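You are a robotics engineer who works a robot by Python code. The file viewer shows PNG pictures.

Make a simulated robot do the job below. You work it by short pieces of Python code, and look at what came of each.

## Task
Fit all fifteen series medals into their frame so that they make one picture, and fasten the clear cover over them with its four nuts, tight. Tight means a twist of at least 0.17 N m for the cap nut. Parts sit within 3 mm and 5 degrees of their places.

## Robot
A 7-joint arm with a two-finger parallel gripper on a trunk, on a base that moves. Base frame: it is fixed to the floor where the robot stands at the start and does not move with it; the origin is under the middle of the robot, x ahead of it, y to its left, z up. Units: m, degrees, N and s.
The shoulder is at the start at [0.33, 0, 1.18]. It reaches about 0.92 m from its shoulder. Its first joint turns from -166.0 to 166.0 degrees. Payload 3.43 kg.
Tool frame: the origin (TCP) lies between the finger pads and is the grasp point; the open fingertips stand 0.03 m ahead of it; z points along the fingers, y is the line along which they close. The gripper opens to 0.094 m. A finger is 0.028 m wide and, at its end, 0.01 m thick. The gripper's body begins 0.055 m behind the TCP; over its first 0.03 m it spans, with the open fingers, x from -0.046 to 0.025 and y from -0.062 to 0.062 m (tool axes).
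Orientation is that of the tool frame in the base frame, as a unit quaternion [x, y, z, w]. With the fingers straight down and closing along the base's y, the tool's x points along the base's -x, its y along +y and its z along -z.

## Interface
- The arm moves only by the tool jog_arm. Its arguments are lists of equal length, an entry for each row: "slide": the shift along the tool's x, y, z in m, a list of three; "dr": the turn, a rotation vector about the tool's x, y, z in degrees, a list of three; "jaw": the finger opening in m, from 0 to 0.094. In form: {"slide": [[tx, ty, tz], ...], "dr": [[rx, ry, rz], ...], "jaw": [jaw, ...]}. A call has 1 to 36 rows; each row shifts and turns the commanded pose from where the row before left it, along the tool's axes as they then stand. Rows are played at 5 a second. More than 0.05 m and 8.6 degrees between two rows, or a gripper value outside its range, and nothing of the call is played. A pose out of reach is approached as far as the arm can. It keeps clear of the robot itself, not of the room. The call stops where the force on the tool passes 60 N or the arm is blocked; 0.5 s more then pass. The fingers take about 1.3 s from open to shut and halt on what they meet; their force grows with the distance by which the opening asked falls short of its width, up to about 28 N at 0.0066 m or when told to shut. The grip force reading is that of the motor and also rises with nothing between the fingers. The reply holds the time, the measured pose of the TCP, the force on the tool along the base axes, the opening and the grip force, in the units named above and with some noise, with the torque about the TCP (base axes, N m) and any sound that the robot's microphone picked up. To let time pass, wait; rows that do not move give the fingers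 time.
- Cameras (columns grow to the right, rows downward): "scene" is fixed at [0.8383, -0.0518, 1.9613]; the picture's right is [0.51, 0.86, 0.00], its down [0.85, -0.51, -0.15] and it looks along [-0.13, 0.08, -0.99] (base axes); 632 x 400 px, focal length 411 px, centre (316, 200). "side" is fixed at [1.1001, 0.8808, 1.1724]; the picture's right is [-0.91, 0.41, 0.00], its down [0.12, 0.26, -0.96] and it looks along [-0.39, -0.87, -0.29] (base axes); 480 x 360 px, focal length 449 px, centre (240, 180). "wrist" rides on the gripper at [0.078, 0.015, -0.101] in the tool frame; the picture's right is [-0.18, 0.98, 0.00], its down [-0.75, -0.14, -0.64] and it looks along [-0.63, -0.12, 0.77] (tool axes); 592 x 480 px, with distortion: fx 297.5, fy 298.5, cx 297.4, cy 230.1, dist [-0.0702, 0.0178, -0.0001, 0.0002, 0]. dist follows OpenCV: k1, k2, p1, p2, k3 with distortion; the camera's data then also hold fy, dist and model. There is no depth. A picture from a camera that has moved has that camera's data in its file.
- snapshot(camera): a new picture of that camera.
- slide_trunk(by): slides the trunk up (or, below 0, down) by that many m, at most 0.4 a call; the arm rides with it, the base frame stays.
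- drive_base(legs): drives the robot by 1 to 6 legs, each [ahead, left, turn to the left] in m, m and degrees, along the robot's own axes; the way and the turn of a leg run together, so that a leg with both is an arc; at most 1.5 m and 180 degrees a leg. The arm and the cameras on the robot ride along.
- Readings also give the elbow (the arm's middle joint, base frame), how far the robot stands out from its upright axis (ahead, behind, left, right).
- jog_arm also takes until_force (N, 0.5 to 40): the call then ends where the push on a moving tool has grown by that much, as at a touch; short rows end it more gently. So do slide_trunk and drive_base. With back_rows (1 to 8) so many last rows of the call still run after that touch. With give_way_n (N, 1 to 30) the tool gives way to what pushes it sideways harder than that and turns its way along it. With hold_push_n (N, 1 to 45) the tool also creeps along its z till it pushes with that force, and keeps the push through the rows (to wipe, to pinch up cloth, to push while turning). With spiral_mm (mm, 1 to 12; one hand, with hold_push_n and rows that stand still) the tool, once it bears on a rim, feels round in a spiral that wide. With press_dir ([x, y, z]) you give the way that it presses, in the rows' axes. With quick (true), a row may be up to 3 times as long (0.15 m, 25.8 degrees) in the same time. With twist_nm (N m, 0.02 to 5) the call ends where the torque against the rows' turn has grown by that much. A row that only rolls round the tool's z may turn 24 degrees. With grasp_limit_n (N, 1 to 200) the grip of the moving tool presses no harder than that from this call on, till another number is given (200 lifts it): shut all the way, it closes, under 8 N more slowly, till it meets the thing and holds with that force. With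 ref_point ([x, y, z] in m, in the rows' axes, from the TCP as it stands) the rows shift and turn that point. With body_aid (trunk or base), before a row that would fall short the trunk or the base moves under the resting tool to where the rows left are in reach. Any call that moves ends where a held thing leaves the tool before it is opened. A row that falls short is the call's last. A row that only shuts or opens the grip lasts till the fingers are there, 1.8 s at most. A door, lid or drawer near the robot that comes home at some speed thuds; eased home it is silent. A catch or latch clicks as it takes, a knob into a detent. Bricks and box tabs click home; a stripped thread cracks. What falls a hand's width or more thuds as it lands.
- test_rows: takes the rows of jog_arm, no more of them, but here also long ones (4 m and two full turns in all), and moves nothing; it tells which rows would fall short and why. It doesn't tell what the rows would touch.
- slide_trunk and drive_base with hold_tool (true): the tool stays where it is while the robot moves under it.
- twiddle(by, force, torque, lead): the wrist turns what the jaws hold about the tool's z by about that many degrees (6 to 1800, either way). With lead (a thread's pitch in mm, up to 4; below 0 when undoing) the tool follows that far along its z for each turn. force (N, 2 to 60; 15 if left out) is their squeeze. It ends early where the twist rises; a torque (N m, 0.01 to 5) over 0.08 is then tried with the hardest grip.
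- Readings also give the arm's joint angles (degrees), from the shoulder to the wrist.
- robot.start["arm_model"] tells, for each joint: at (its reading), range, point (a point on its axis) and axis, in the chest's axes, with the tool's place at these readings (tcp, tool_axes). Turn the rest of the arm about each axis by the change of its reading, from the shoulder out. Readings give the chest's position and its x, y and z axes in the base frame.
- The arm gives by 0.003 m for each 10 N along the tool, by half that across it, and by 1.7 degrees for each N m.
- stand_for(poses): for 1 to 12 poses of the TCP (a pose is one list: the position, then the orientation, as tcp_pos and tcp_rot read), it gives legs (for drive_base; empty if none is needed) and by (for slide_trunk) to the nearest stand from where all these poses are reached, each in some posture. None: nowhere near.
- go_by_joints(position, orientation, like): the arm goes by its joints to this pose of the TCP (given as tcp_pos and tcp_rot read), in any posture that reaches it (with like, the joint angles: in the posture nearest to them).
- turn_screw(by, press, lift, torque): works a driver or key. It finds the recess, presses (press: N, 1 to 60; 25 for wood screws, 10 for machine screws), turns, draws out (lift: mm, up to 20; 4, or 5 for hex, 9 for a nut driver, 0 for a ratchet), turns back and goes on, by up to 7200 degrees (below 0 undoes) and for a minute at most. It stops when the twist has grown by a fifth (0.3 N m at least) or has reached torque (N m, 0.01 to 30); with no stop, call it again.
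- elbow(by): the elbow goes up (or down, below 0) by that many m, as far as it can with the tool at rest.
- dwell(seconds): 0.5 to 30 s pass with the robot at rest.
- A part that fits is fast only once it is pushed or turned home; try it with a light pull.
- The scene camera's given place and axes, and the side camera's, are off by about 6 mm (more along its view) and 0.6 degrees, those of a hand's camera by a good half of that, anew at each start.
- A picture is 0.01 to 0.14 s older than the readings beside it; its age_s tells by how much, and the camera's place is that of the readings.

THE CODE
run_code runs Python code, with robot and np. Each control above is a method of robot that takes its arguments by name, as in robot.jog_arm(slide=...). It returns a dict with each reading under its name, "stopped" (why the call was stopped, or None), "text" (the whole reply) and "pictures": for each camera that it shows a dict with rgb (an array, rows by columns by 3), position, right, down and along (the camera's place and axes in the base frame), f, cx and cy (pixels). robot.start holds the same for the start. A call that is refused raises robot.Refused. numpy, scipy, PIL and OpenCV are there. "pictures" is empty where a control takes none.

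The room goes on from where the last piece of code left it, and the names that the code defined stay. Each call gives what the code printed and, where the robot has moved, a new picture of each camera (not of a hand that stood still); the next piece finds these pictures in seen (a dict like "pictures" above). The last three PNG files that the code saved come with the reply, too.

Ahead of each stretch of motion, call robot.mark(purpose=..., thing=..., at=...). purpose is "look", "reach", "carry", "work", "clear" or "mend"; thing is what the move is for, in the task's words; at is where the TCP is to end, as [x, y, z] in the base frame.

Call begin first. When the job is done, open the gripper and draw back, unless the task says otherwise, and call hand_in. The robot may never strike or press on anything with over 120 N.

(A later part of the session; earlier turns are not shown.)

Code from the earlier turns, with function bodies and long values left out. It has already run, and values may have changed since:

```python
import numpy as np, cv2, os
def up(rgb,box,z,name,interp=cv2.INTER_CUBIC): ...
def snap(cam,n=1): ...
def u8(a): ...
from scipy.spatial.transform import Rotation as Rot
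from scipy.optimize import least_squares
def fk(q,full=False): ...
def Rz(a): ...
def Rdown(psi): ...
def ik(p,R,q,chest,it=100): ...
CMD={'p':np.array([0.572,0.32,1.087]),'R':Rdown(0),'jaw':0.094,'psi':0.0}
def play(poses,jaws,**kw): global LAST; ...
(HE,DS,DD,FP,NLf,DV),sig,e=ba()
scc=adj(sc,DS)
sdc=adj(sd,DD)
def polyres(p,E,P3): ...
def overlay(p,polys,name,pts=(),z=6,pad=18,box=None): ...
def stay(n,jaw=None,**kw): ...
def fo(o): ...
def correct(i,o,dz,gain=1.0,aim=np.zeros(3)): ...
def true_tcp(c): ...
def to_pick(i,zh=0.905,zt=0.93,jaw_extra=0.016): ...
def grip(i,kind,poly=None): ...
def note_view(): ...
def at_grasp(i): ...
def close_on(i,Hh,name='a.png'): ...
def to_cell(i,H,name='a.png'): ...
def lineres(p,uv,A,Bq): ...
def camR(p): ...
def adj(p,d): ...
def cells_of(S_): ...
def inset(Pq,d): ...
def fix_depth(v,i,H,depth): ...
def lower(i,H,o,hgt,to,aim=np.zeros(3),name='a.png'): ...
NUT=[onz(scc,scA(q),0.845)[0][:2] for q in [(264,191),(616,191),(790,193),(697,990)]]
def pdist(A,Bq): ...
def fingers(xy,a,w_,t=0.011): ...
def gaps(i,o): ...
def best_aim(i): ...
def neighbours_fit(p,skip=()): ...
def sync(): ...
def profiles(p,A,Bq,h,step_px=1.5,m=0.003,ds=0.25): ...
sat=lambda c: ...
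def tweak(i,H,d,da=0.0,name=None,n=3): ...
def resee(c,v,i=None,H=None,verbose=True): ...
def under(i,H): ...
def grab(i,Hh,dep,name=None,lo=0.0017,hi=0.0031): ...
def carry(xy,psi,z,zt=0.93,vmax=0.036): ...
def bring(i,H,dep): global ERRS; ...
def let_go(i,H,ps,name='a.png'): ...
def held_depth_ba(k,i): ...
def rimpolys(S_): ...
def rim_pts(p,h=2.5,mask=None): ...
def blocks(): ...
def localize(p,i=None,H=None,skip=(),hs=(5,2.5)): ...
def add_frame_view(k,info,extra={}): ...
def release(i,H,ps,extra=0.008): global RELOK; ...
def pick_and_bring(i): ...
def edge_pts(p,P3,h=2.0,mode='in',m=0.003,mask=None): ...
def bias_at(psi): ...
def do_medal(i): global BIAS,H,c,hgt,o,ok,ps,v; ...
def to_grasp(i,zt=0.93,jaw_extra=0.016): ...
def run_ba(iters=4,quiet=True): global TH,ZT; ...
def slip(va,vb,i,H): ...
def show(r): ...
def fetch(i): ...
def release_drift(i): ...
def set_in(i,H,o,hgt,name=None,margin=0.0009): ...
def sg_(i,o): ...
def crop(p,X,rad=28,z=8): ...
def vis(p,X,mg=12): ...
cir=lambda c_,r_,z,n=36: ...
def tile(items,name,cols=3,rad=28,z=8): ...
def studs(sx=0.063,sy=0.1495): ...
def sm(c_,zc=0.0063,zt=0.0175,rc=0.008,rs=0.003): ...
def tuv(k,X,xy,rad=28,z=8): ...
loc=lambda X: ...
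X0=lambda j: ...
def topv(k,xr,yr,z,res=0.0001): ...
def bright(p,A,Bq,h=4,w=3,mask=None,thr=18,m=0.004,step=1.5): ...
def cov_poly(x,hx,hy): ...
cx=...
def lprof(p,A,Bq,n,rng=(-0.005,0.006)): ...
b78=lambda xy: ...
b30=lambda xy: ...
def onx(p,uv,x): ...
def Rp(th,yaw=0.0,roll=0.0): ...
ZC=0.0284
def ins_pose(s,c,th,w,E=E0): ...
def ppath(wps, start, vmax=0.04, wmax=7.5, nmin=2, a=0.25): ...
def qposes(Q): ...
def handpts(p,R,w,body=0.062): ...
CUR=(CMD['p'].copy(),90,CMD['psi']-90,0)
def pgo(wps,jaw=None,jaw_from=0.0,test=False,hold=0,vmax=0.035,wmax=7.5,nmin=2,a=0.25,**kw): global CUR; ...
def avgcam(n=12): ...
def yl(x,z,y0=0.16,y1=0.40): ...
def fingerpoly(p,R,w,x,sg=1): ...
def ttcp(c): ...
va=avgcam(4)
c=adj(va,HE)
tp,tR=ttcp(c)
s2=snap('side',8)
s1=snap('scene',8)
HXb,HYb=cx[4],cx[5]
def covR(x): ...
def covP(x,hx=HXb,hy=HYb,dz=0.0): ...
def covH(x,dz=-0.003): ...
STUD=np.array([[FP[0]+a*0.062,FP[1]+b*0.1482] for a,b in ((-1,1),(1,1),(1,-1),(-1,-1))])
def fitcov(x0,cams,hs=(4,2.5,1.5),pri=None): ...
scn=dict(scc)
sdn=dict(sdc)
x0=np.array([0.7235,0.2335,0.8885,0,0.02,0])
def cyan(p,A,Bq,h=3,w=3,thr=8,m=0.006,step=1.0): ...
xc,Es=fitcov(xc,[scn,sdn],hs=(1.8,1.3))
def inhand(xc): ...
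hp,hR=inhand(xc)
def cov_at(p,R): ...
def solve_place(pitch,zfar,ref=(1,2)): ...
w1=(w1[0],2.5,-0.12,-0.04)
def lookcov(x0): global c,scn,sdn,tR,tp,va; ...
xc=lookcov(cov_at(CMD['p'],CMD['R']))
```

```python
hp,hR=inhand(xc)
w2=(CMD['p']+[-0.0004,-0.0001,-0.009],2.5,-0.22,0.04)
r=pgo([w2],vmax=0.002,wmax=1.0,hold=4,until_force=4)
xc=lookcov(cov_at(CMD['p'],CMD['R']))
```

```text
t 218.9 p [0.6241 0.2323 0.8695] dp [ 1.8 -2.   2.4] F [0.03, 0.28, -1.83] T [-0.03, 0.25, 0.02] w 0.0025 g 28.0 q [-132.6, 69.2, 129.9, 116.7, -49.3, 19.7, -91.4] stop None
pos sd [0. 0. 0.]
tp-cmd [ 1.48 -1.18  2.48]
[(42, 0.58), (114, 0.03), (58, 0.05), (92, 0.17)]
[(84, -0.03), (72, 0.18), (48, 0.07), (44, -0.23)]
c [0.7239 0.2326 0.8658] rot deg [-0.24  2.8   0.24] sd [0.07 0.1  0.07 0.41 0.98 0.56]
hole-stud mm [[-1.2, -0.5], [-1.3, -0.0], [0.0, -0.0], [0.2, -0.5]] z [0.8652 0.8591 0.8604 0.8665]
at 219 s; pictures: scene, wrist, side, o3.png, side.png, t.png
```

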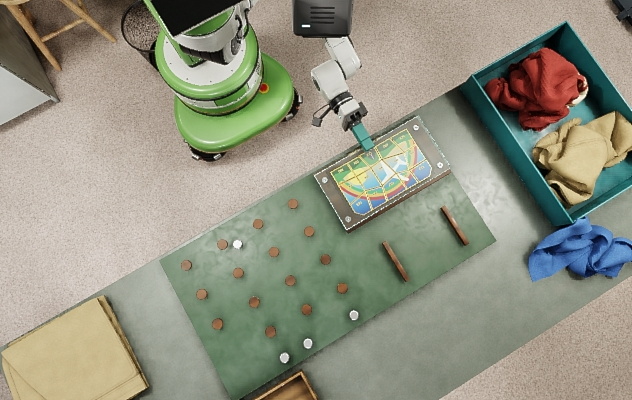

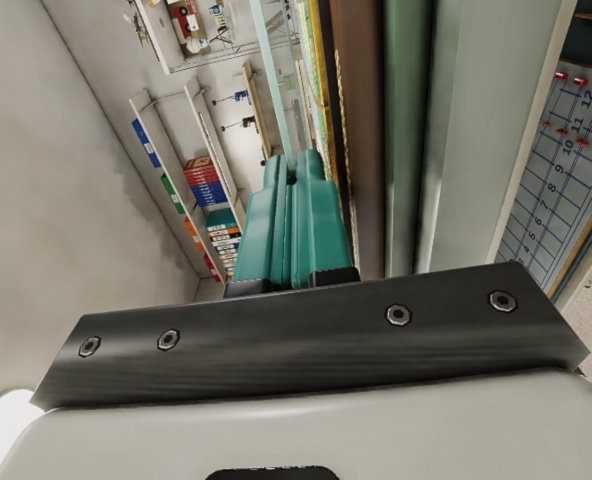

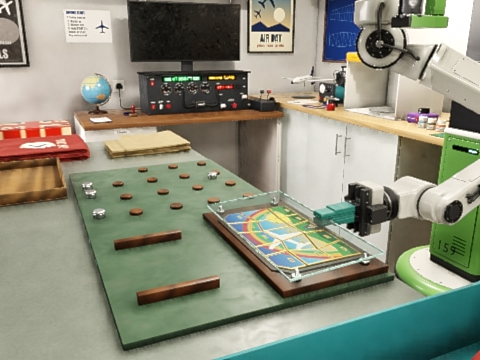

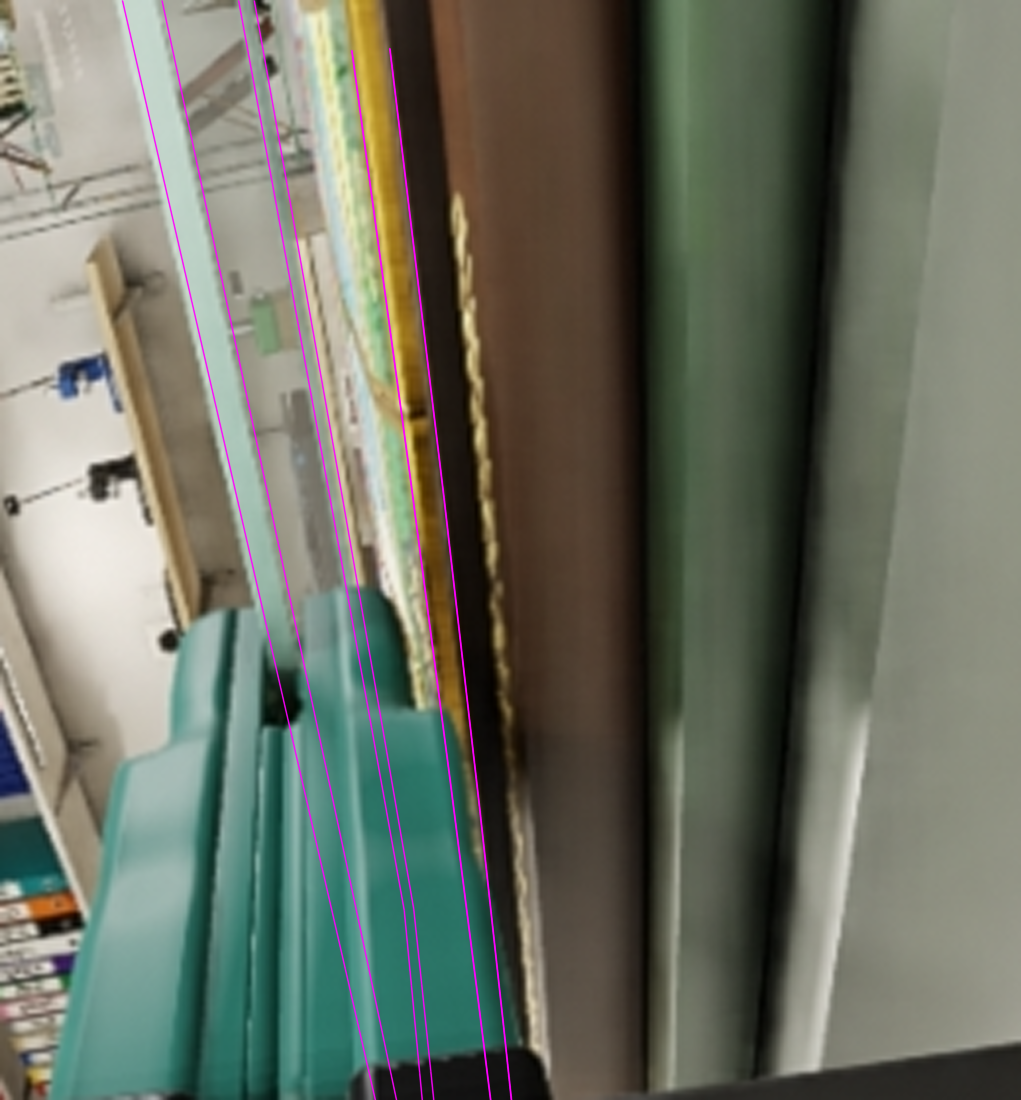

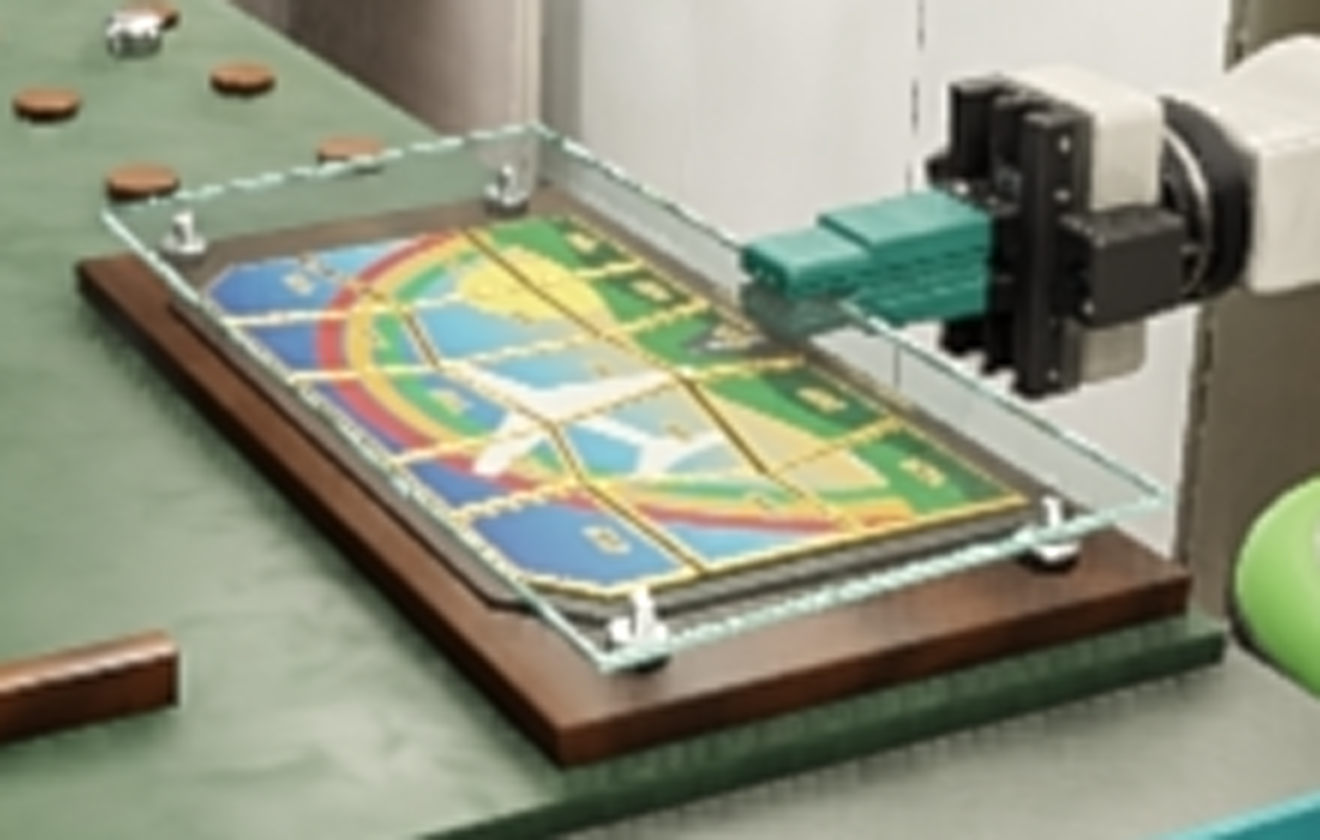

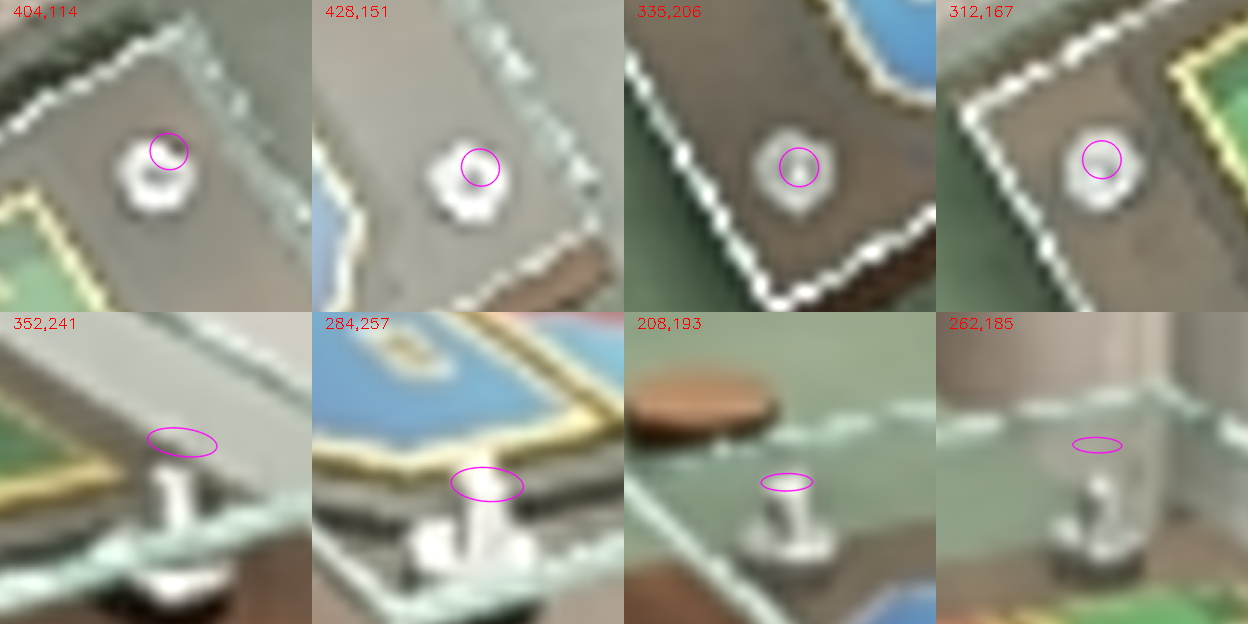

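```python
r=stay(3,jaw=0.0088)
x0=cov_at(CMD['p'],CMD['R']); x0[2]=0.8607; x0[4]=np.radians(4.2); x0[3]=0; x0[:2]=xc[:2]
xc=lookcov(x0)
```

```text
t 220.1 p [0.6242 0.2325 0.8694] dp [ 1.9 -1.8  2.3] F [-0.05, -0.03, -1.24] T [0.01, 0.05, 0.02] w 0.0093 g 0.7 q [-132.6, 69.2, 129.9, 116.7, -49.3, 19.7, -91.4] stop None
pos sd [0. 0. 0.]
tp-cmd [ 1.59 -1.08  2.41]
[(37, 0.49), (113, 0.01), (58, 0.07), (91, 0.12)]
[(89, -0.01), (104, 0.02), (44, 0.07), (39, -0.31)]
c [0.724  0.2327 0.8617] rot deg [-0.14  3.51  0.14] sd [0.06 0.1  0.08 0.45 0.95 0.53]
hole-stud mm [[-0.9, -0.3], [-1.1, -0.0], [-0.3, -0.0], [-0.1, -0.3]] z [0.8621 0.8545 0.8552 0.8628]
at 220 s; pictures: scene, wrist, side, o3.png, side.png, t.png
```

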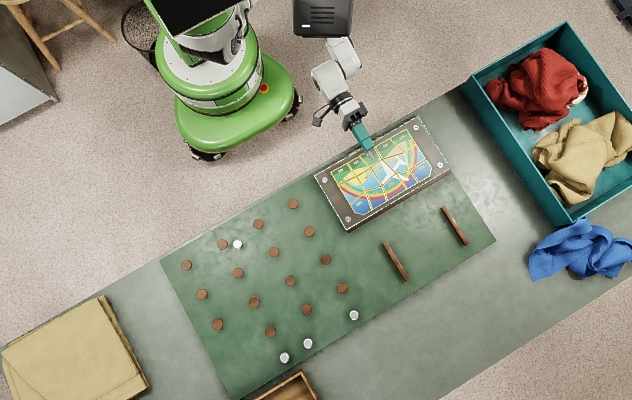

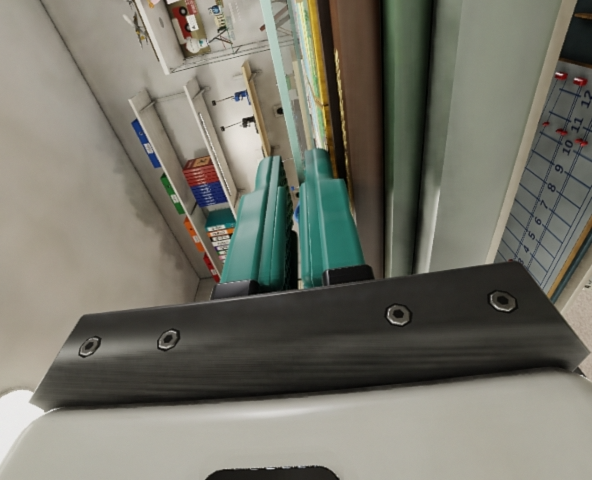

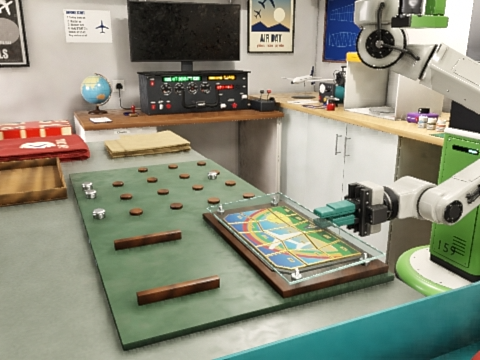

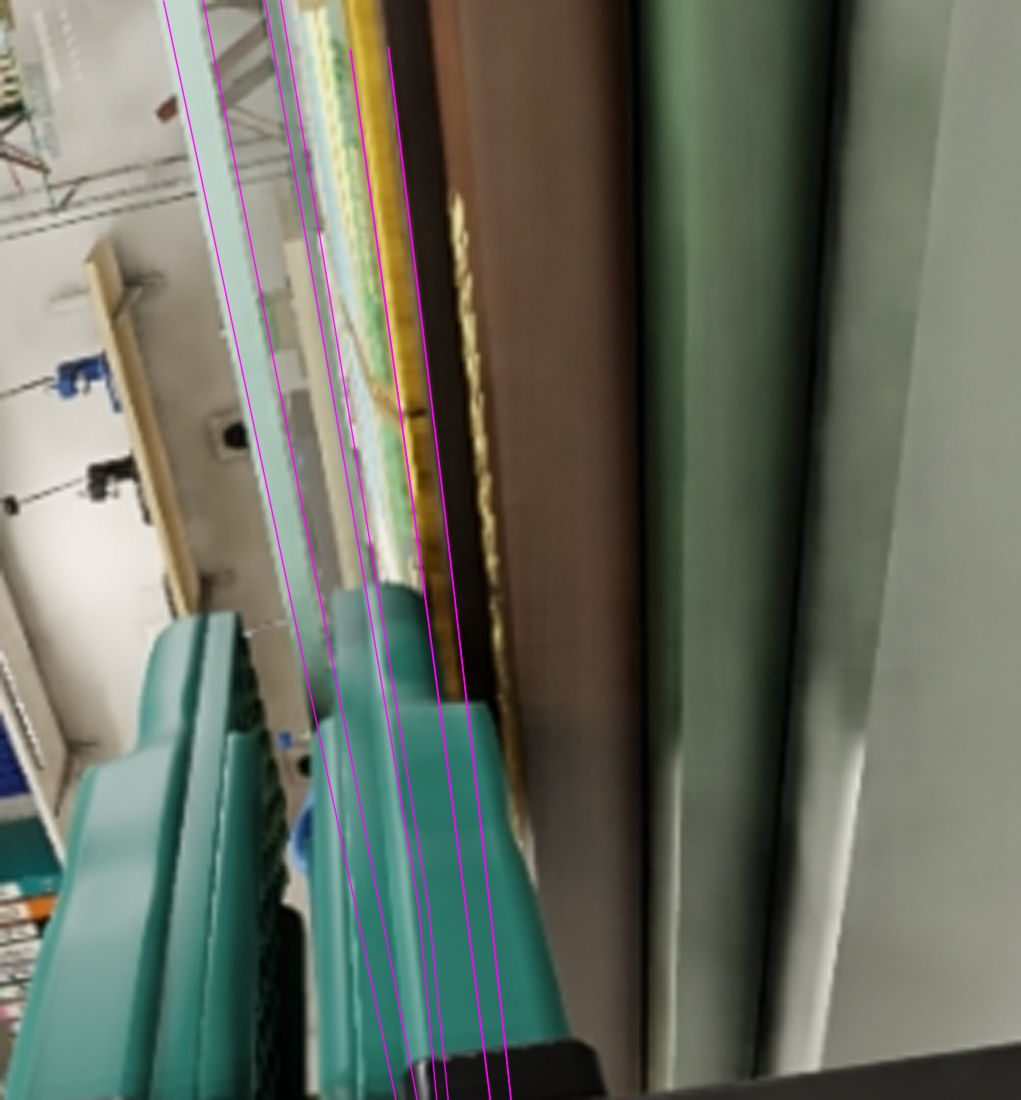

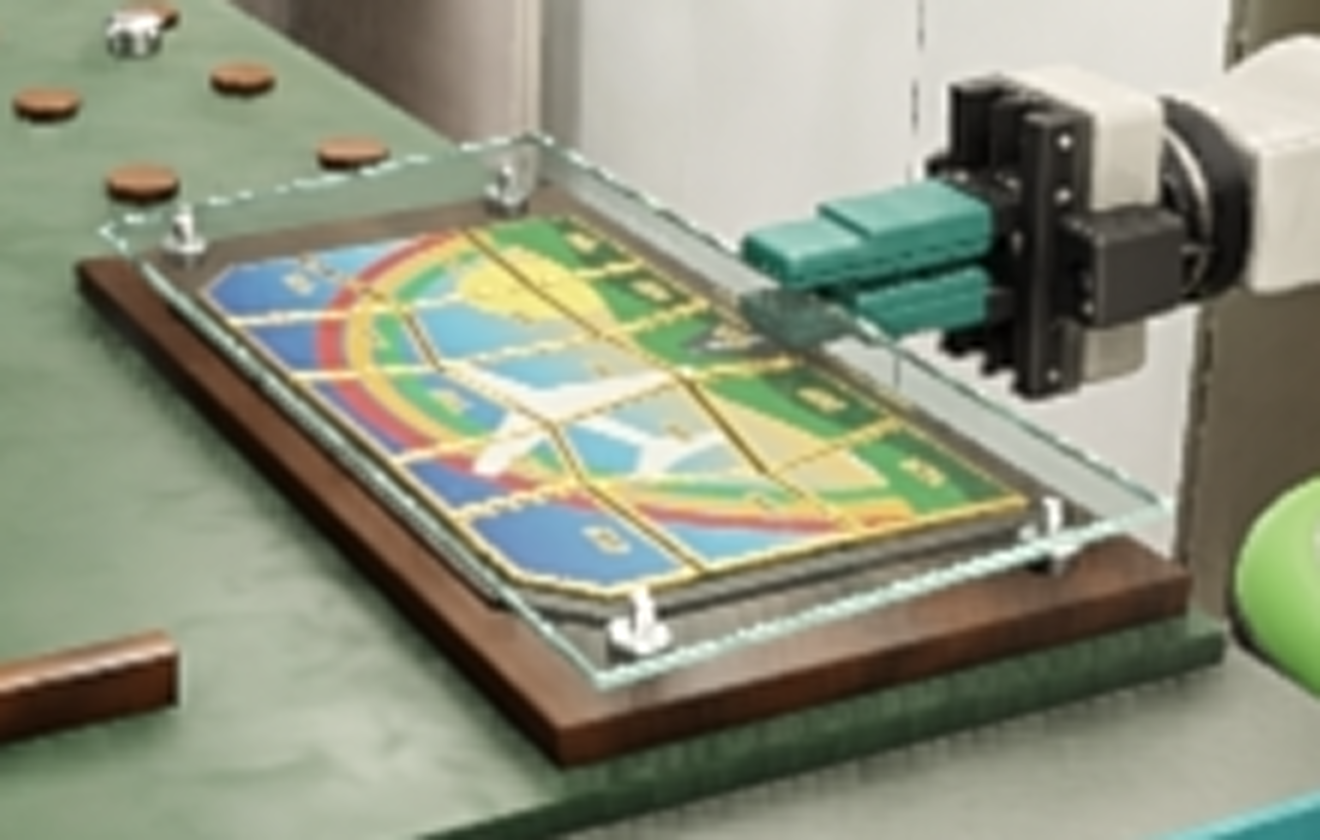

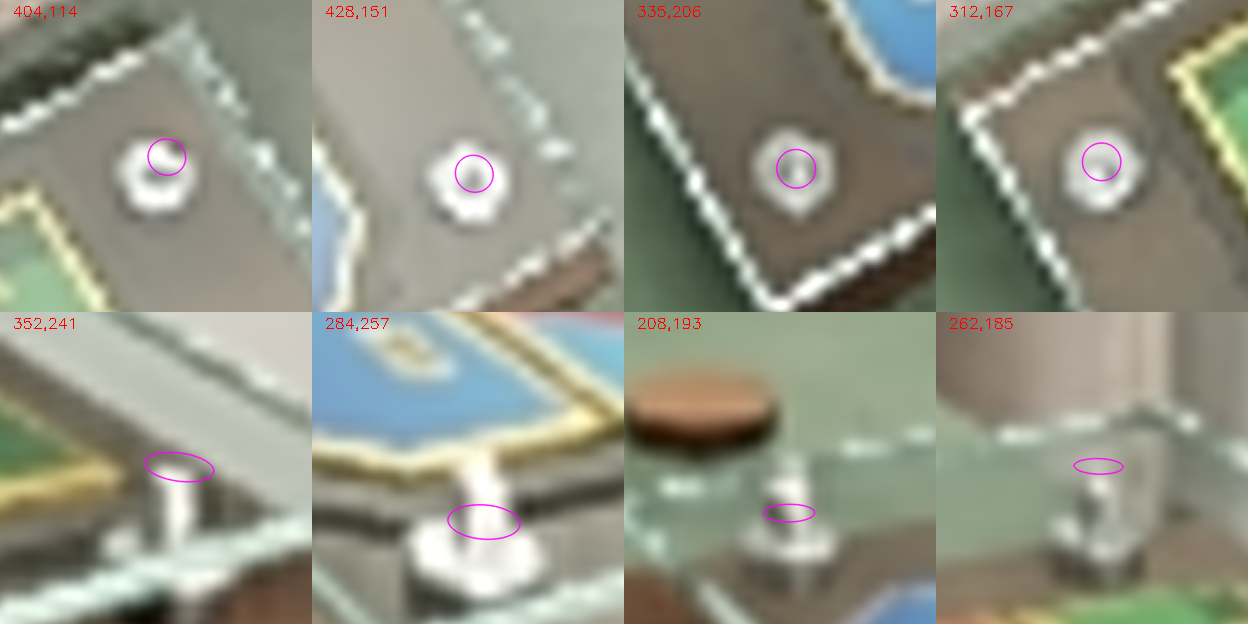

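```python
p0=CMD['p'].copy(); an=CUR[1:]
robot.mark(purpose="clear",thing="clear cover",at=[float(v) for v in p0+[-0.028,0,-0.002]])
pts_=[p0+[dx,0,dz] for dx,dz in ((-0.002,0),(-0.0048,0),(-0.0075,-0.0012),(-0.0100,-0.002),(-0.0125,-0.0022),(-0.016,-0.0022),(-0.022,-0.0022),(-0.028,-0.002))]
r=play([(p_,Rp(*an)) for p_ in pts_],[0.0088]*len(pts_)); CUR=(CMD['p'].copy(),*an); print(r['text'])
xc=lookcov(np.array([0.7240,0.2328,0.8565,0,0,0]))
```

```text
t 222.1 p [0.5935 0.2334 0.866 ] dp [-0.8 -0.9  0.9] F [0.8, -0.5, -0.5] T [-0.03, 0.02, 0.0] w 0.0091 g 0.2 q [-135.0, 72.6, 133.0, 117.6, -47.8, 23.7, -92.9] stop None
t: 222.1
tcp_pos: [0.5935, 0.2334, 0.866]
tcp_rot: [-0.509, 0.511, -0.491, 0.488]
force: [0.8, -0.5, -0.5]
wrist_torque: [-0.03, 0.02, 0.0]
gripper_width: 0.0091
grasp_force: 0.2
joint angles: [-135.0, 72.6, 133.0, 117.6, -47.8, 23.7, -92.9]
elbow: [0.103, 0.2666, 1.0429]
joints allow a turn about the tool's z of: [360.0, -100.0]
trunk travel left (down, up): [-0.374, 0.236]
robot x, y, heading: [-0.0021, -0.0002, -0.0]
stands out: [0.624, 0.45, 0.363, 0.29]
chest position: [0.33, 0.001, 1.179]
chest axes: [[1.0, 0.0, -0.0001], [0.0, 1.0, -0.0001], [0.0001, 0.0001, 1.0]]
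pos sd [0. 0. 0.]
tp-cmd [ 0.55 -1.27  2.93]
[(45, 0.27), (109, 0.02), (57, 0.08), (104, 0.12)]
[(90, -0.04), (108, -0.0), (32, 0.05), (40, -0.33)]
c [0.7232 0.2326 0.8574] rot deg [-0.16  0.12  0.12] sd [0.06 0.09 0.07 0.45 0.88 0.55]
hole-stud mm [[-1.5, -0.4], [-1.5, -0.1], [-0.8, -0.1], [-0.8, -0.4]] z [0.8541 0.8539 0.8547 0.855 ]
at 222 s; pictures: scene, wrist, side, o3.png, side.png, t.png
```

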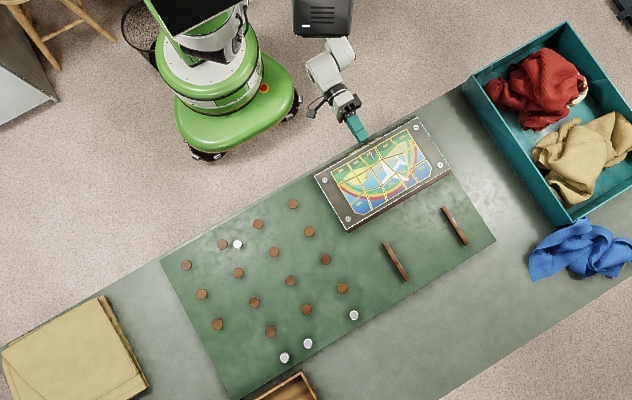

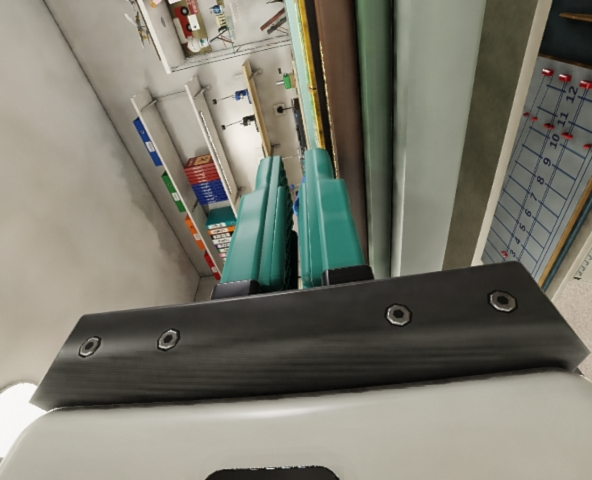

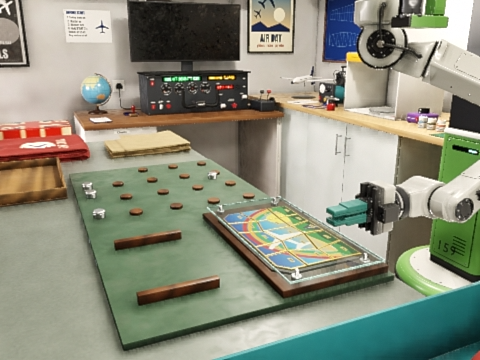

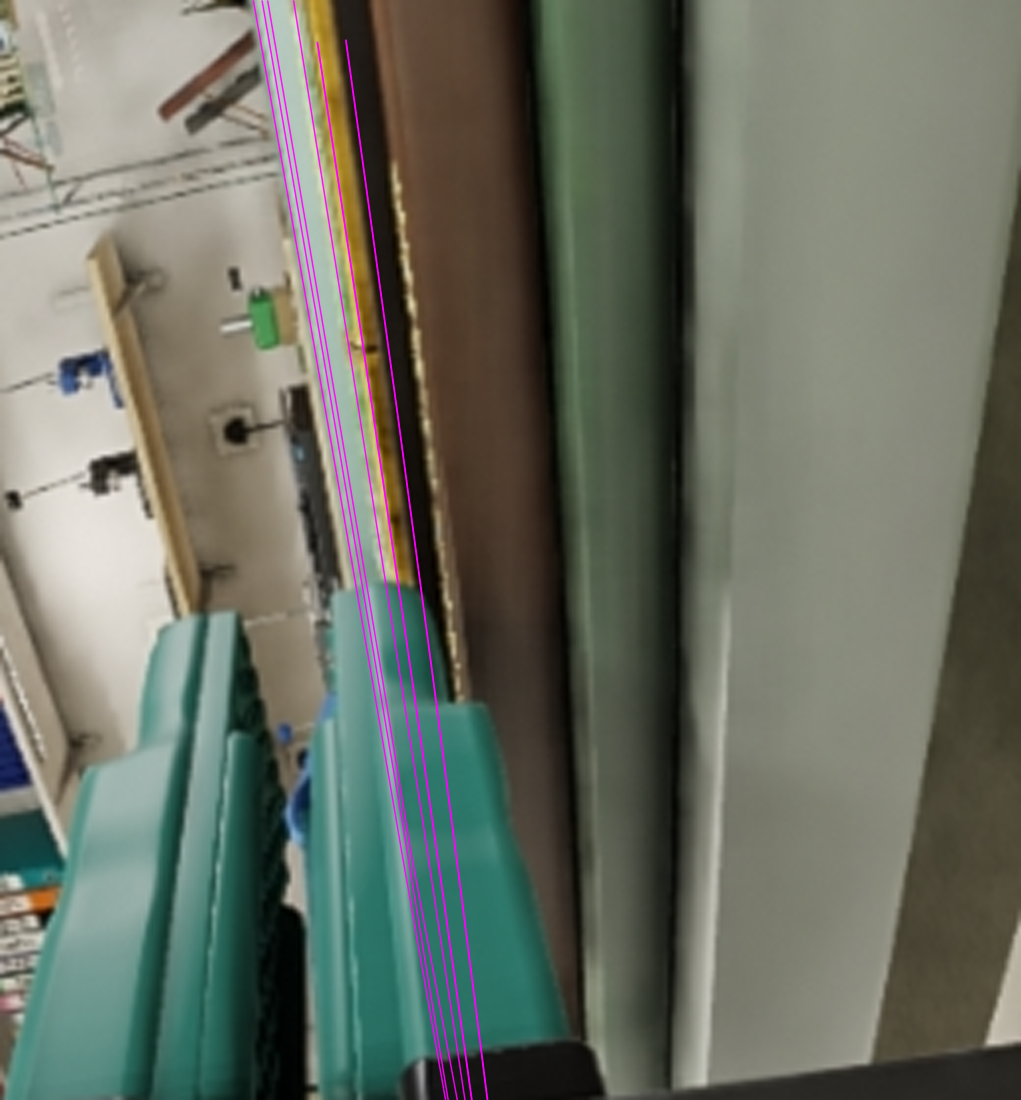

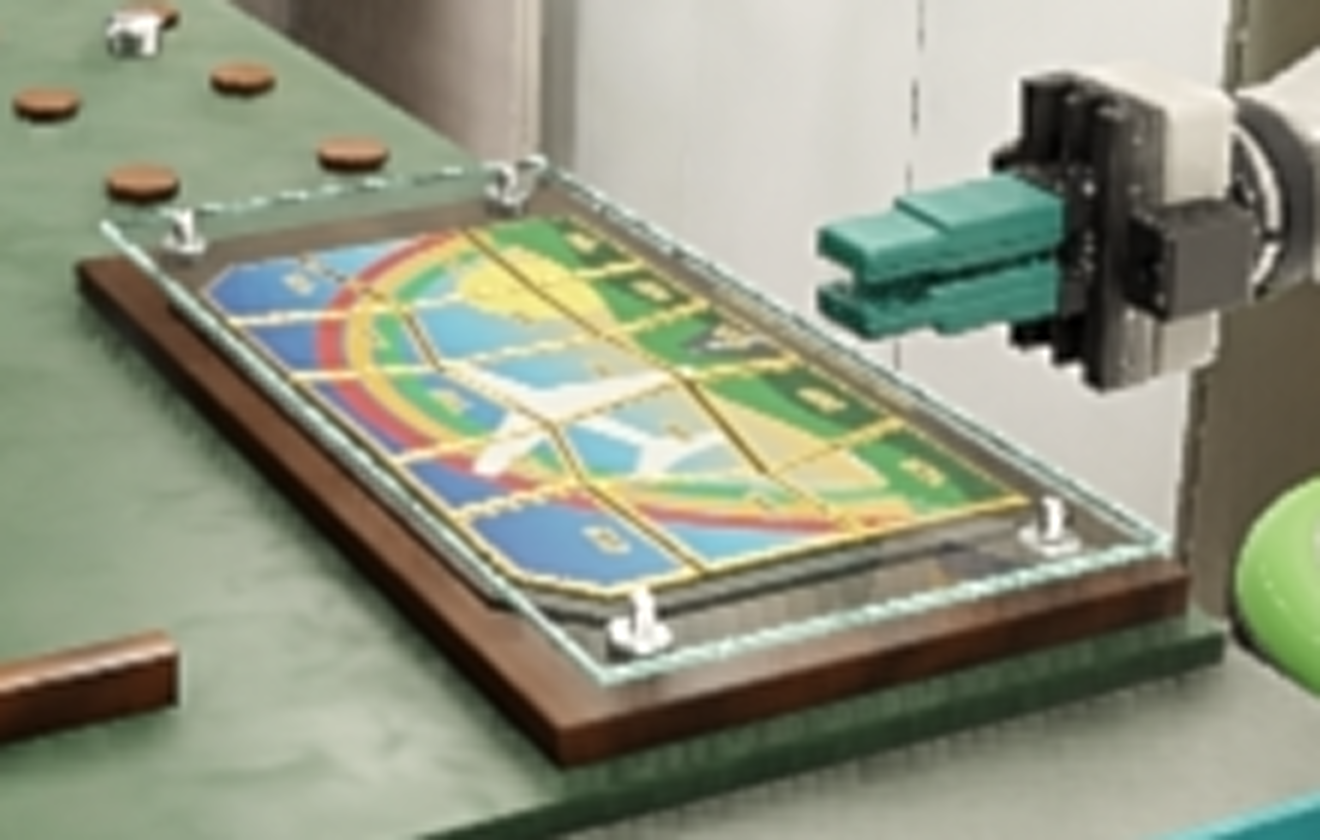

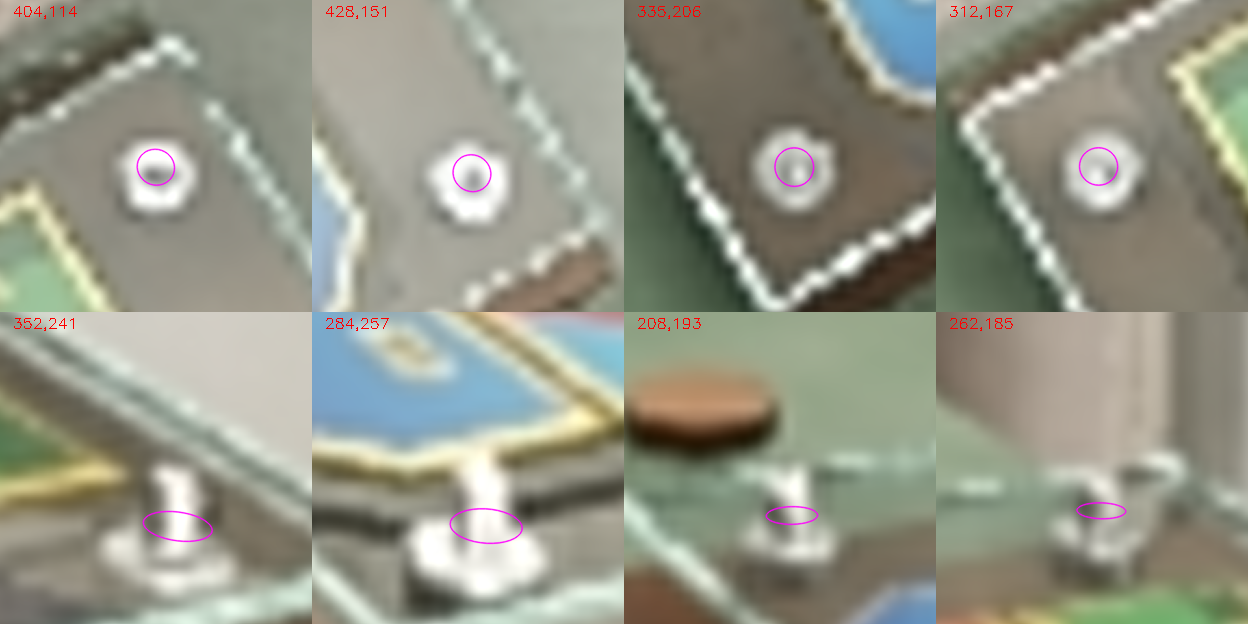

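```python
print(NUT)
XCOV=xc.copy()
N3=np.array(NUT[3][:2]); ZM=0.8333
hov=np.r_[N3-bias_at(90)[:2],ZM+0.011+0.018+ZC]
wp=[(CMD['p']+[-0.002,-0.006,0.025],6,0,0),(np.array([0.625,0.17,0.935]),25,0,0),(np.array([0.68,-0.05,0.945]),65,0,0),(np.r_[hov[0],hov[1]+0.015,0.92],88,0,0),(hov,90,0,0)]
Q=pgo(wp,jaw=0.042,vmax=0.038,wmax=7.5,test=True)
q=np.radians(LAST['joint angles']); ch=np.array(LAST['chest position'])
for p_,R_ in qposes(Q):
    q,e=ik(p_,R_,q,ch); pts=fk(q,True)[2]+ch; H_=handpts(p_,R_,0.042); H2=H_[H_[:,0]>0.60]; k=H2[:,2].argmin()
    print(np.round(p_,3),np.round(np.degrees(q)),'elbow',np.round(pts[3],2),'wrist',np.round(pts[5],2),'low',np.round(H2[k],3))
tile([(p,np.r_[n_[:2],0.84],[cir(n_,0.012,0.8445)],'') for p in (scn,sdn) for n_ in NUT],'t.png',cols=4,rad=12,z=13)
```

```text
[array([ 1.0103734 , -0.03270104]), array([ 1.01114749, -0.17333432]), array([ 1.01073049, -0.24283601]), array([ 0.69233388, -0.20730118])]
18 would fall short: row 7, 8, 9, 10, 11, 12, 13, 14, 15, 16 (row 7: joint 4 at its end (1 is at the shoulder); short by 0.034 m and 6.0 degrees; another posture of the arm reaches the last pose; with body_aid the robot looks for a place from which the rows are in reach)
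[0.594 0.233 0.871] [-135.   73.  133.  119.  -48.   22.  -92.] elbow [0.1  0.26 1.05] wrist [0.39 0.23 0.88] low [0.62  0.219 0.839]
[0.592 0.229 0.888] [-137.   75.  131.  123.  -51.   17.  -91.] elbow [0.09 0.26 1.06] wrist [0.39 0.23 0.91] low [0.618 0.215 0.855]
[0.597 0.216 0.909] [-139.   74.  126.  129.  -56.    4.  -87.] elbow [0.08 0.25 1.05] wrist [0.4  0.22 0.95] low [0.619 0.23  0.873]
[0.611 0.196 0.925] [-143.   65.  119.  136.  -57.  -18.  -86.] elbow [0.09 0.22 1.01] wrist [0.42 0.2  0.99] low [0.628 0.21  0.887]
[0.625 0.171 0.935] [-142.   56.  111.  142.  -51.  -40.  -92.] elbow [0.12 0.21 0.96] wrist [0.44 0.17 1.02] low [0.637 0.185 0.895]
[0.636 0.14  0.938] [-141.   40.  106.  146.  -48.  -65.  -89.] elbow [0.17 0.17 0.89] wrist [0.46 0.14 1.05] low [0.644 0.154 0.897]
[0.647 0.106 0.941] [-126.   37.   97.  146.  -45.  -78.  -97.] elbow [0.23 0.2  0.88] wrist [0.5  0.12 1.06] low [0.65  0.12  0.899]
[0.657 0.071 0.942] [ -99.   59.   91.  146.  -43.  -80. -129.] elbow [0.32 0.32 0.99] wrist [0.53 0.09 1.09] low [0.655 0.085 0.9  ]
[0.665 0.036 0.944] [ -78.   84.   96.  146.  -46.  -78. -162.] elbow [0.44 0.35 1.14] wrist [0.55 0.04 1.1 ] low [0.659 0.05  0.902]
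[0.672 0.001 0.945] [ -68.   83.   93.  145.  -51.  -86. -167.] elbow [0.5  0.33 1.13] wrist [0.56 0.   1.12] low [0.662 0.015 0.904]
[ 0.678 -0.035  0.945] [ -59.   82.   91.  140.  -57.  -91. -170.] elbow [0.55 0.3  1.13] wrist [ 0.58 -0.03  1.13] low [ 0.664 -0.021  0.905]
[ 0.682 -0.071  0.944] [ -51.   79.   88.  134.  -62.  -96. -170.] elbow [0.59 0.26 1.11] wrist [ 0.61 -0.07  1.14] low [ 0.664 -0.057  0.907]
[ 0.686 -0.106  0.942] [ -43.   78.   87.  128.  -67.  -98. -172.] elbow [0.62 0.22 1.11] wrist [ 0.63 -0.11  1.14] low [ 0.663 -0.092  0.906]
[ 0.689 -0.142  0.936] [ -37.   76.   85.  121.  -70. -100. -171.] elbow [0.64 0.19 1.09] wrist [ 0.65 -0.14  1.14] low [ 0.663 -0.128  0.903]
[ 0.691 -0.174  0.927] [ -31.   74.   85.  115.  -73. -100. -171.] elbow [0.66 0.15 1.08] wrist [ 0.67 -0.17  1.13] low [ 0.662 -0.16   0.897]
[ 0.691 -0.197  0.913] [ -27.   73.   86.  110.  -74. -100. -171.] elbow [0.66 0.13 1.07] wrist [ 0.69 -0.2   1.12] low [ 0.661 -0.183  0.884]
[ 0.691 -0.204  0.897] [ -26.   72.   87.  108.  -73.  -98. -170.] elbow [0.66 0.12 1.06] wrist [ 0.69 -0.2   1.1 ] low [ 0.66  -0.19   0.868]
[ 0.691 -0.206  0.891] [ -26.   71.   87.  108.  -73.  -98. -170.] elbow [0.66 0.12 1.06] wrist [ 0.69 -0.21  1.1 ] low [ 0.67  -0.192  0.862]
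at 222 s; pictures: scene, wrist, side, t.png
```

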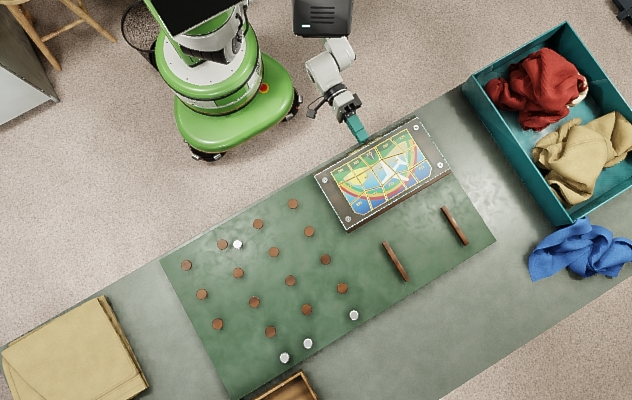

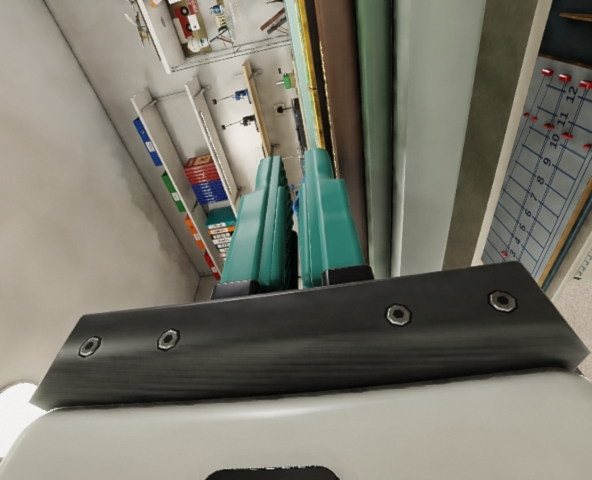

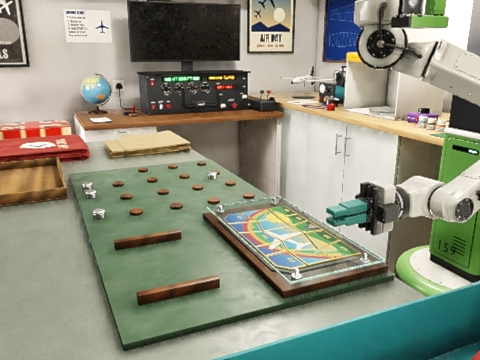

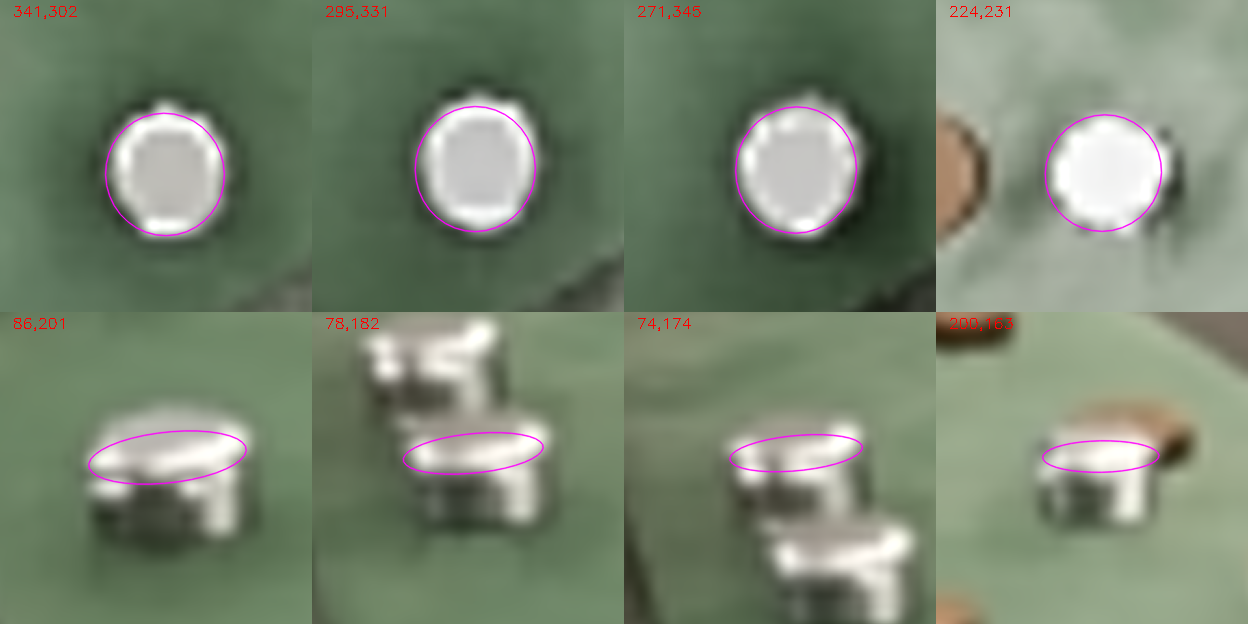

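```python
PSN=60
hov=np.r_[N3-bias_at(PSN)[:2],ZM+0.014+0.016+ZC]
wp=[(CMD['p']+[0.0,-0.002,0.026],6,0,0),(np.array([0.655,0.21,0.935]),35,0,0),(np.array([0.72,0.09,0.945]),72,-10,0),(np.array([0.70,-0.15,0.93]),89,-28,0),(hov,90,PSN-90,0)]
Q=pgo(wp,jaw=0.042,vmax=0.040,wmax=7.8,test=True)
q=np.radians(LAST['joint angles']); ch=np.array(LAST['chest position'])
for p_,R_ in qposes(Q):
    q,e=ik(p_,R_,q,ch); pts=fk(q,True)[2]+ch; H_=handpts(p_,R_,0.042); H2=H_[H_[:,0]>0.60]; k=H2[:,2].argmin()
    print(np.round(p_,3),np.round(np.degrees(q)),'elbow',np.round(pts[3],2),'wrist',np.round(pts[5],2),'low',np.round(H2[k],3))
```

```text
21 every row is in reach
[0.594 0.234 0.871] [-135.   73.  132.  119.  -48.   22.  -93.] elbow [0.1  0.27 1.05] wrist [0.39 0.23 0.88] low [0.621 0.22  0.838]
[0.594 0.233 0.888] [-136.   75.  130.  122.  -51.   17.  -92.] elbow [0.1  0.26 1.06] wrist [0.39 0.23 0.91] low [0.62  0.219 0.855]
[0.598 0.23  0.904] [-137.   76.  126.  127.  -55.    8.  -90.] elbow [0.09 0.26 1.07] wrist [0.4  0.23 0.94] low [0.62  0.244 0.869]
[0.612 0.225 0.917] [-138.   72.  119.  130.  -59.   -9.  -88.] elbow [0.09 0.26 1.05] wrist [0.42 0.23 0.98] low [0.63  0.239 0.879]
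[0.631 0.22  0.927] [-136.   65.  110.  133.  -58.  -29.  -92.] elbow [0.12 0.26 1.01] wrist [0.45 0.22 1.01] low [0.644 0.234 0.887]
[0.65  0.213 0.934] [-128.   63.  101.  135.  -55.  -44.  -99.] elbow [0.16 0.28 1.  ] wrist [0.48 0.21 1.04] low [0.657 0.227 0.892]
[0.666 0.202 0.937] [-119.   64.   95.  135.  -55.  -57. -106.] elbow [0.2  0.31 1.01] wrist [0.51 0.2  1.07] low [0.667 0.215 0.895]
[0.681 0.184 0.94 ] [-109.   66.   90.  133.  -57.  -66. -111.] elbow [0.25 0.33 1.03] wrist [0.54 0.19 1.09] low [0.678 0.199 0.898]
[0.696 0.163 0.942] [ -99.   69.   87.  131.  -61.  -74. -116.] elbow [0.31 0.35 1.05] wrist [0.58 0.17 1.11] low [0.688 0.177 0.901]
[0.71  0.136 0.944] [ -90.   72.   86.  127.  -65.  -80. -119.] elbow [0.37 0.36 1.07] wrist [0.62 0.15 1.13] low [0.697 0.152 0.905]
[0.719 0.102 0.945] [ -81.   75.   85.  124.  -69.  -86. -122.] elbow [0.43 0.35 1.08] wrist [0.65 0.11 1.14] low [0.702 0.119 0.908]
[0.719 0.062 0.945] [ -73.   76.   85.  123.  -72.  -90. -125.] elbow [0.47 0.33 1.09] wrist [0.67 0.07 1.14] low [0.7   0.081 0.909]
[0.717 0.022 0.944] [ -65.   77.   85.  122.  -74.  -92. -128.] elbow [0.51 0.31 1.1 ] wrist [0.68 0.03 1.15] low [0.697 0.043 0.91 ]
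[ 0.714 -0.017  0.942] [ -58.   77.   86.  120.  -76.  -94. -131.] elbow [0.55 0.29 1.1 ] wrist [ 0.69 -0.01  1.15] low [0.693 0.005 0.91 ]
[ 0.71  -0.057  0.94 ] [ -51.   77.   86.  118.  -77.  -96. -134.] elbow [0.59 0.26 1.1 ] wrist [ 0.69 -0.05  1.14] low [ 0.689 -0.033  0.909]
[ 0.706 -0.097  0.936] [ -44.   77.   86.  116.  -78.  -97. -136.] elbow [0.62 0.23 1.1 ] wrist [ 0.7  -0.09  1.14] low [ 0.685 -0.072  0.906]
[ 0.702 -0.135  0.932] [ -37.   77.   86.  114.  -78.  -97. -138.] elbow [0.64 0.19 1.1 ] wrist [ 0.7  -0.13  1.14] low [ 0.681 -0.109  0.903]
[ 0.698 -0.168  0.923] [ -32.   76.   87.  111.  -78.  -97. -139.] elbow [0.66 0.16 1.09] wrist [ 0.7  -0.17  1.13] low [ 0.678 -0.141  0.895]
[ 0.694 -0.189  0.907] [ -28.   75.   88.  109.  -76.  -96. -140.] elbow [0.66 0.14 1.08] wrist [ 0.69 -0.19  1.11] low [ 0.674 -0.162  0.879]
[ 0.692 -0.202  0.896] [ -27.   74.   89.  108.  -75.  -96. -141.] elbow [0.67 0.13 1.08] wrist [ 0.69 -0.2   1.1 ] low [ 0.672 -0.174  0.867]
[ 0.691 -0.206  0.892] [ -26.   74.   89.  107.  -75.  -95. -141.] elbow [0.67 0.12 1.08] wrist [ 0.69 -0.21  1.1 ] low [ 0.68  -0.183  0.863]
at 222 s; pictures: scene, wrist, side
```

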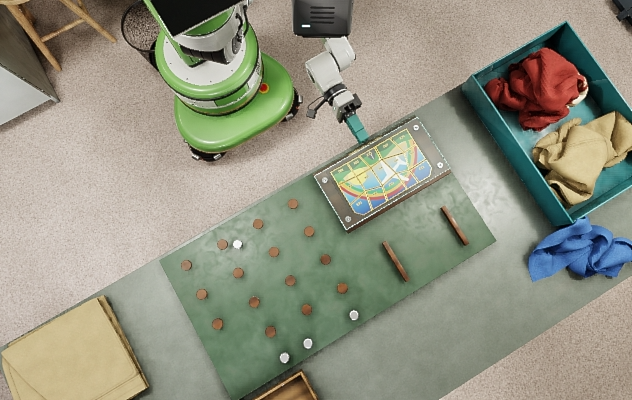

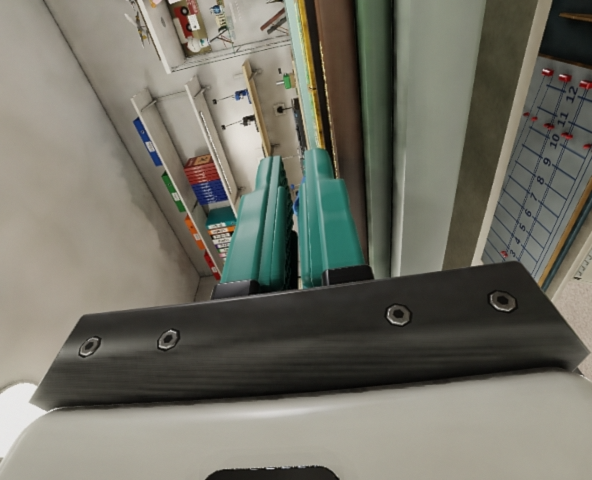

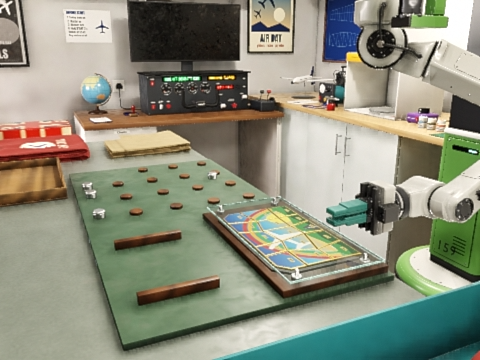

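```python
hov=np.r_[N3-bias_at(PSN)[:2],ZM+0.021+ZC]; wp[-1]=(hov,90,PSN-90,0); wp[-2]=(np.array([0.698,-0.16,0.925]),89,-28,0)
robot.mark(purpose="reach",thing="cap nut",at=[float(hov[0]),float(hov[1]),float(ZM+0.004+ZC)])
r=pgo(wp,jaw=0.040,jaw_from=0.25,vmax=0.040,wmax=7.8,hold=1)
print(CMD['psi'],np.abs(CMD['R']-Rdown(CMD['psi'])).max())
va=avgcam(5); c=adj(va,HE); tp,tR=ttcp(c); print('tp-cmd',np.round((tp-CMD['p'])*1e3,2))
overlay(c,[cir(N3,0.012,0.8333),cir(N3,0.012,0.8475)],'o.png',box=(200,60,400,220),z=7)
```

```text
t 226.9 p [ 0.6921 -0.2067  0.8855] dp [ 0.6 -0.6  2.8] F [-0.4, -0.9, 0.3] T [0.01, 0.01, 0.03] w 0.0401 g 0.1 q [-25.9, 73.5, 90.2, 107.2, -74.0, -94.9, -140.9] stop None
60.0 2.7755575615628914e-16
pos sd [0. 0. 0.]
tp-cmd [-0.3  -2.38  1.75]
at 227 s; pictures: scene, wrist, side, o.png
```

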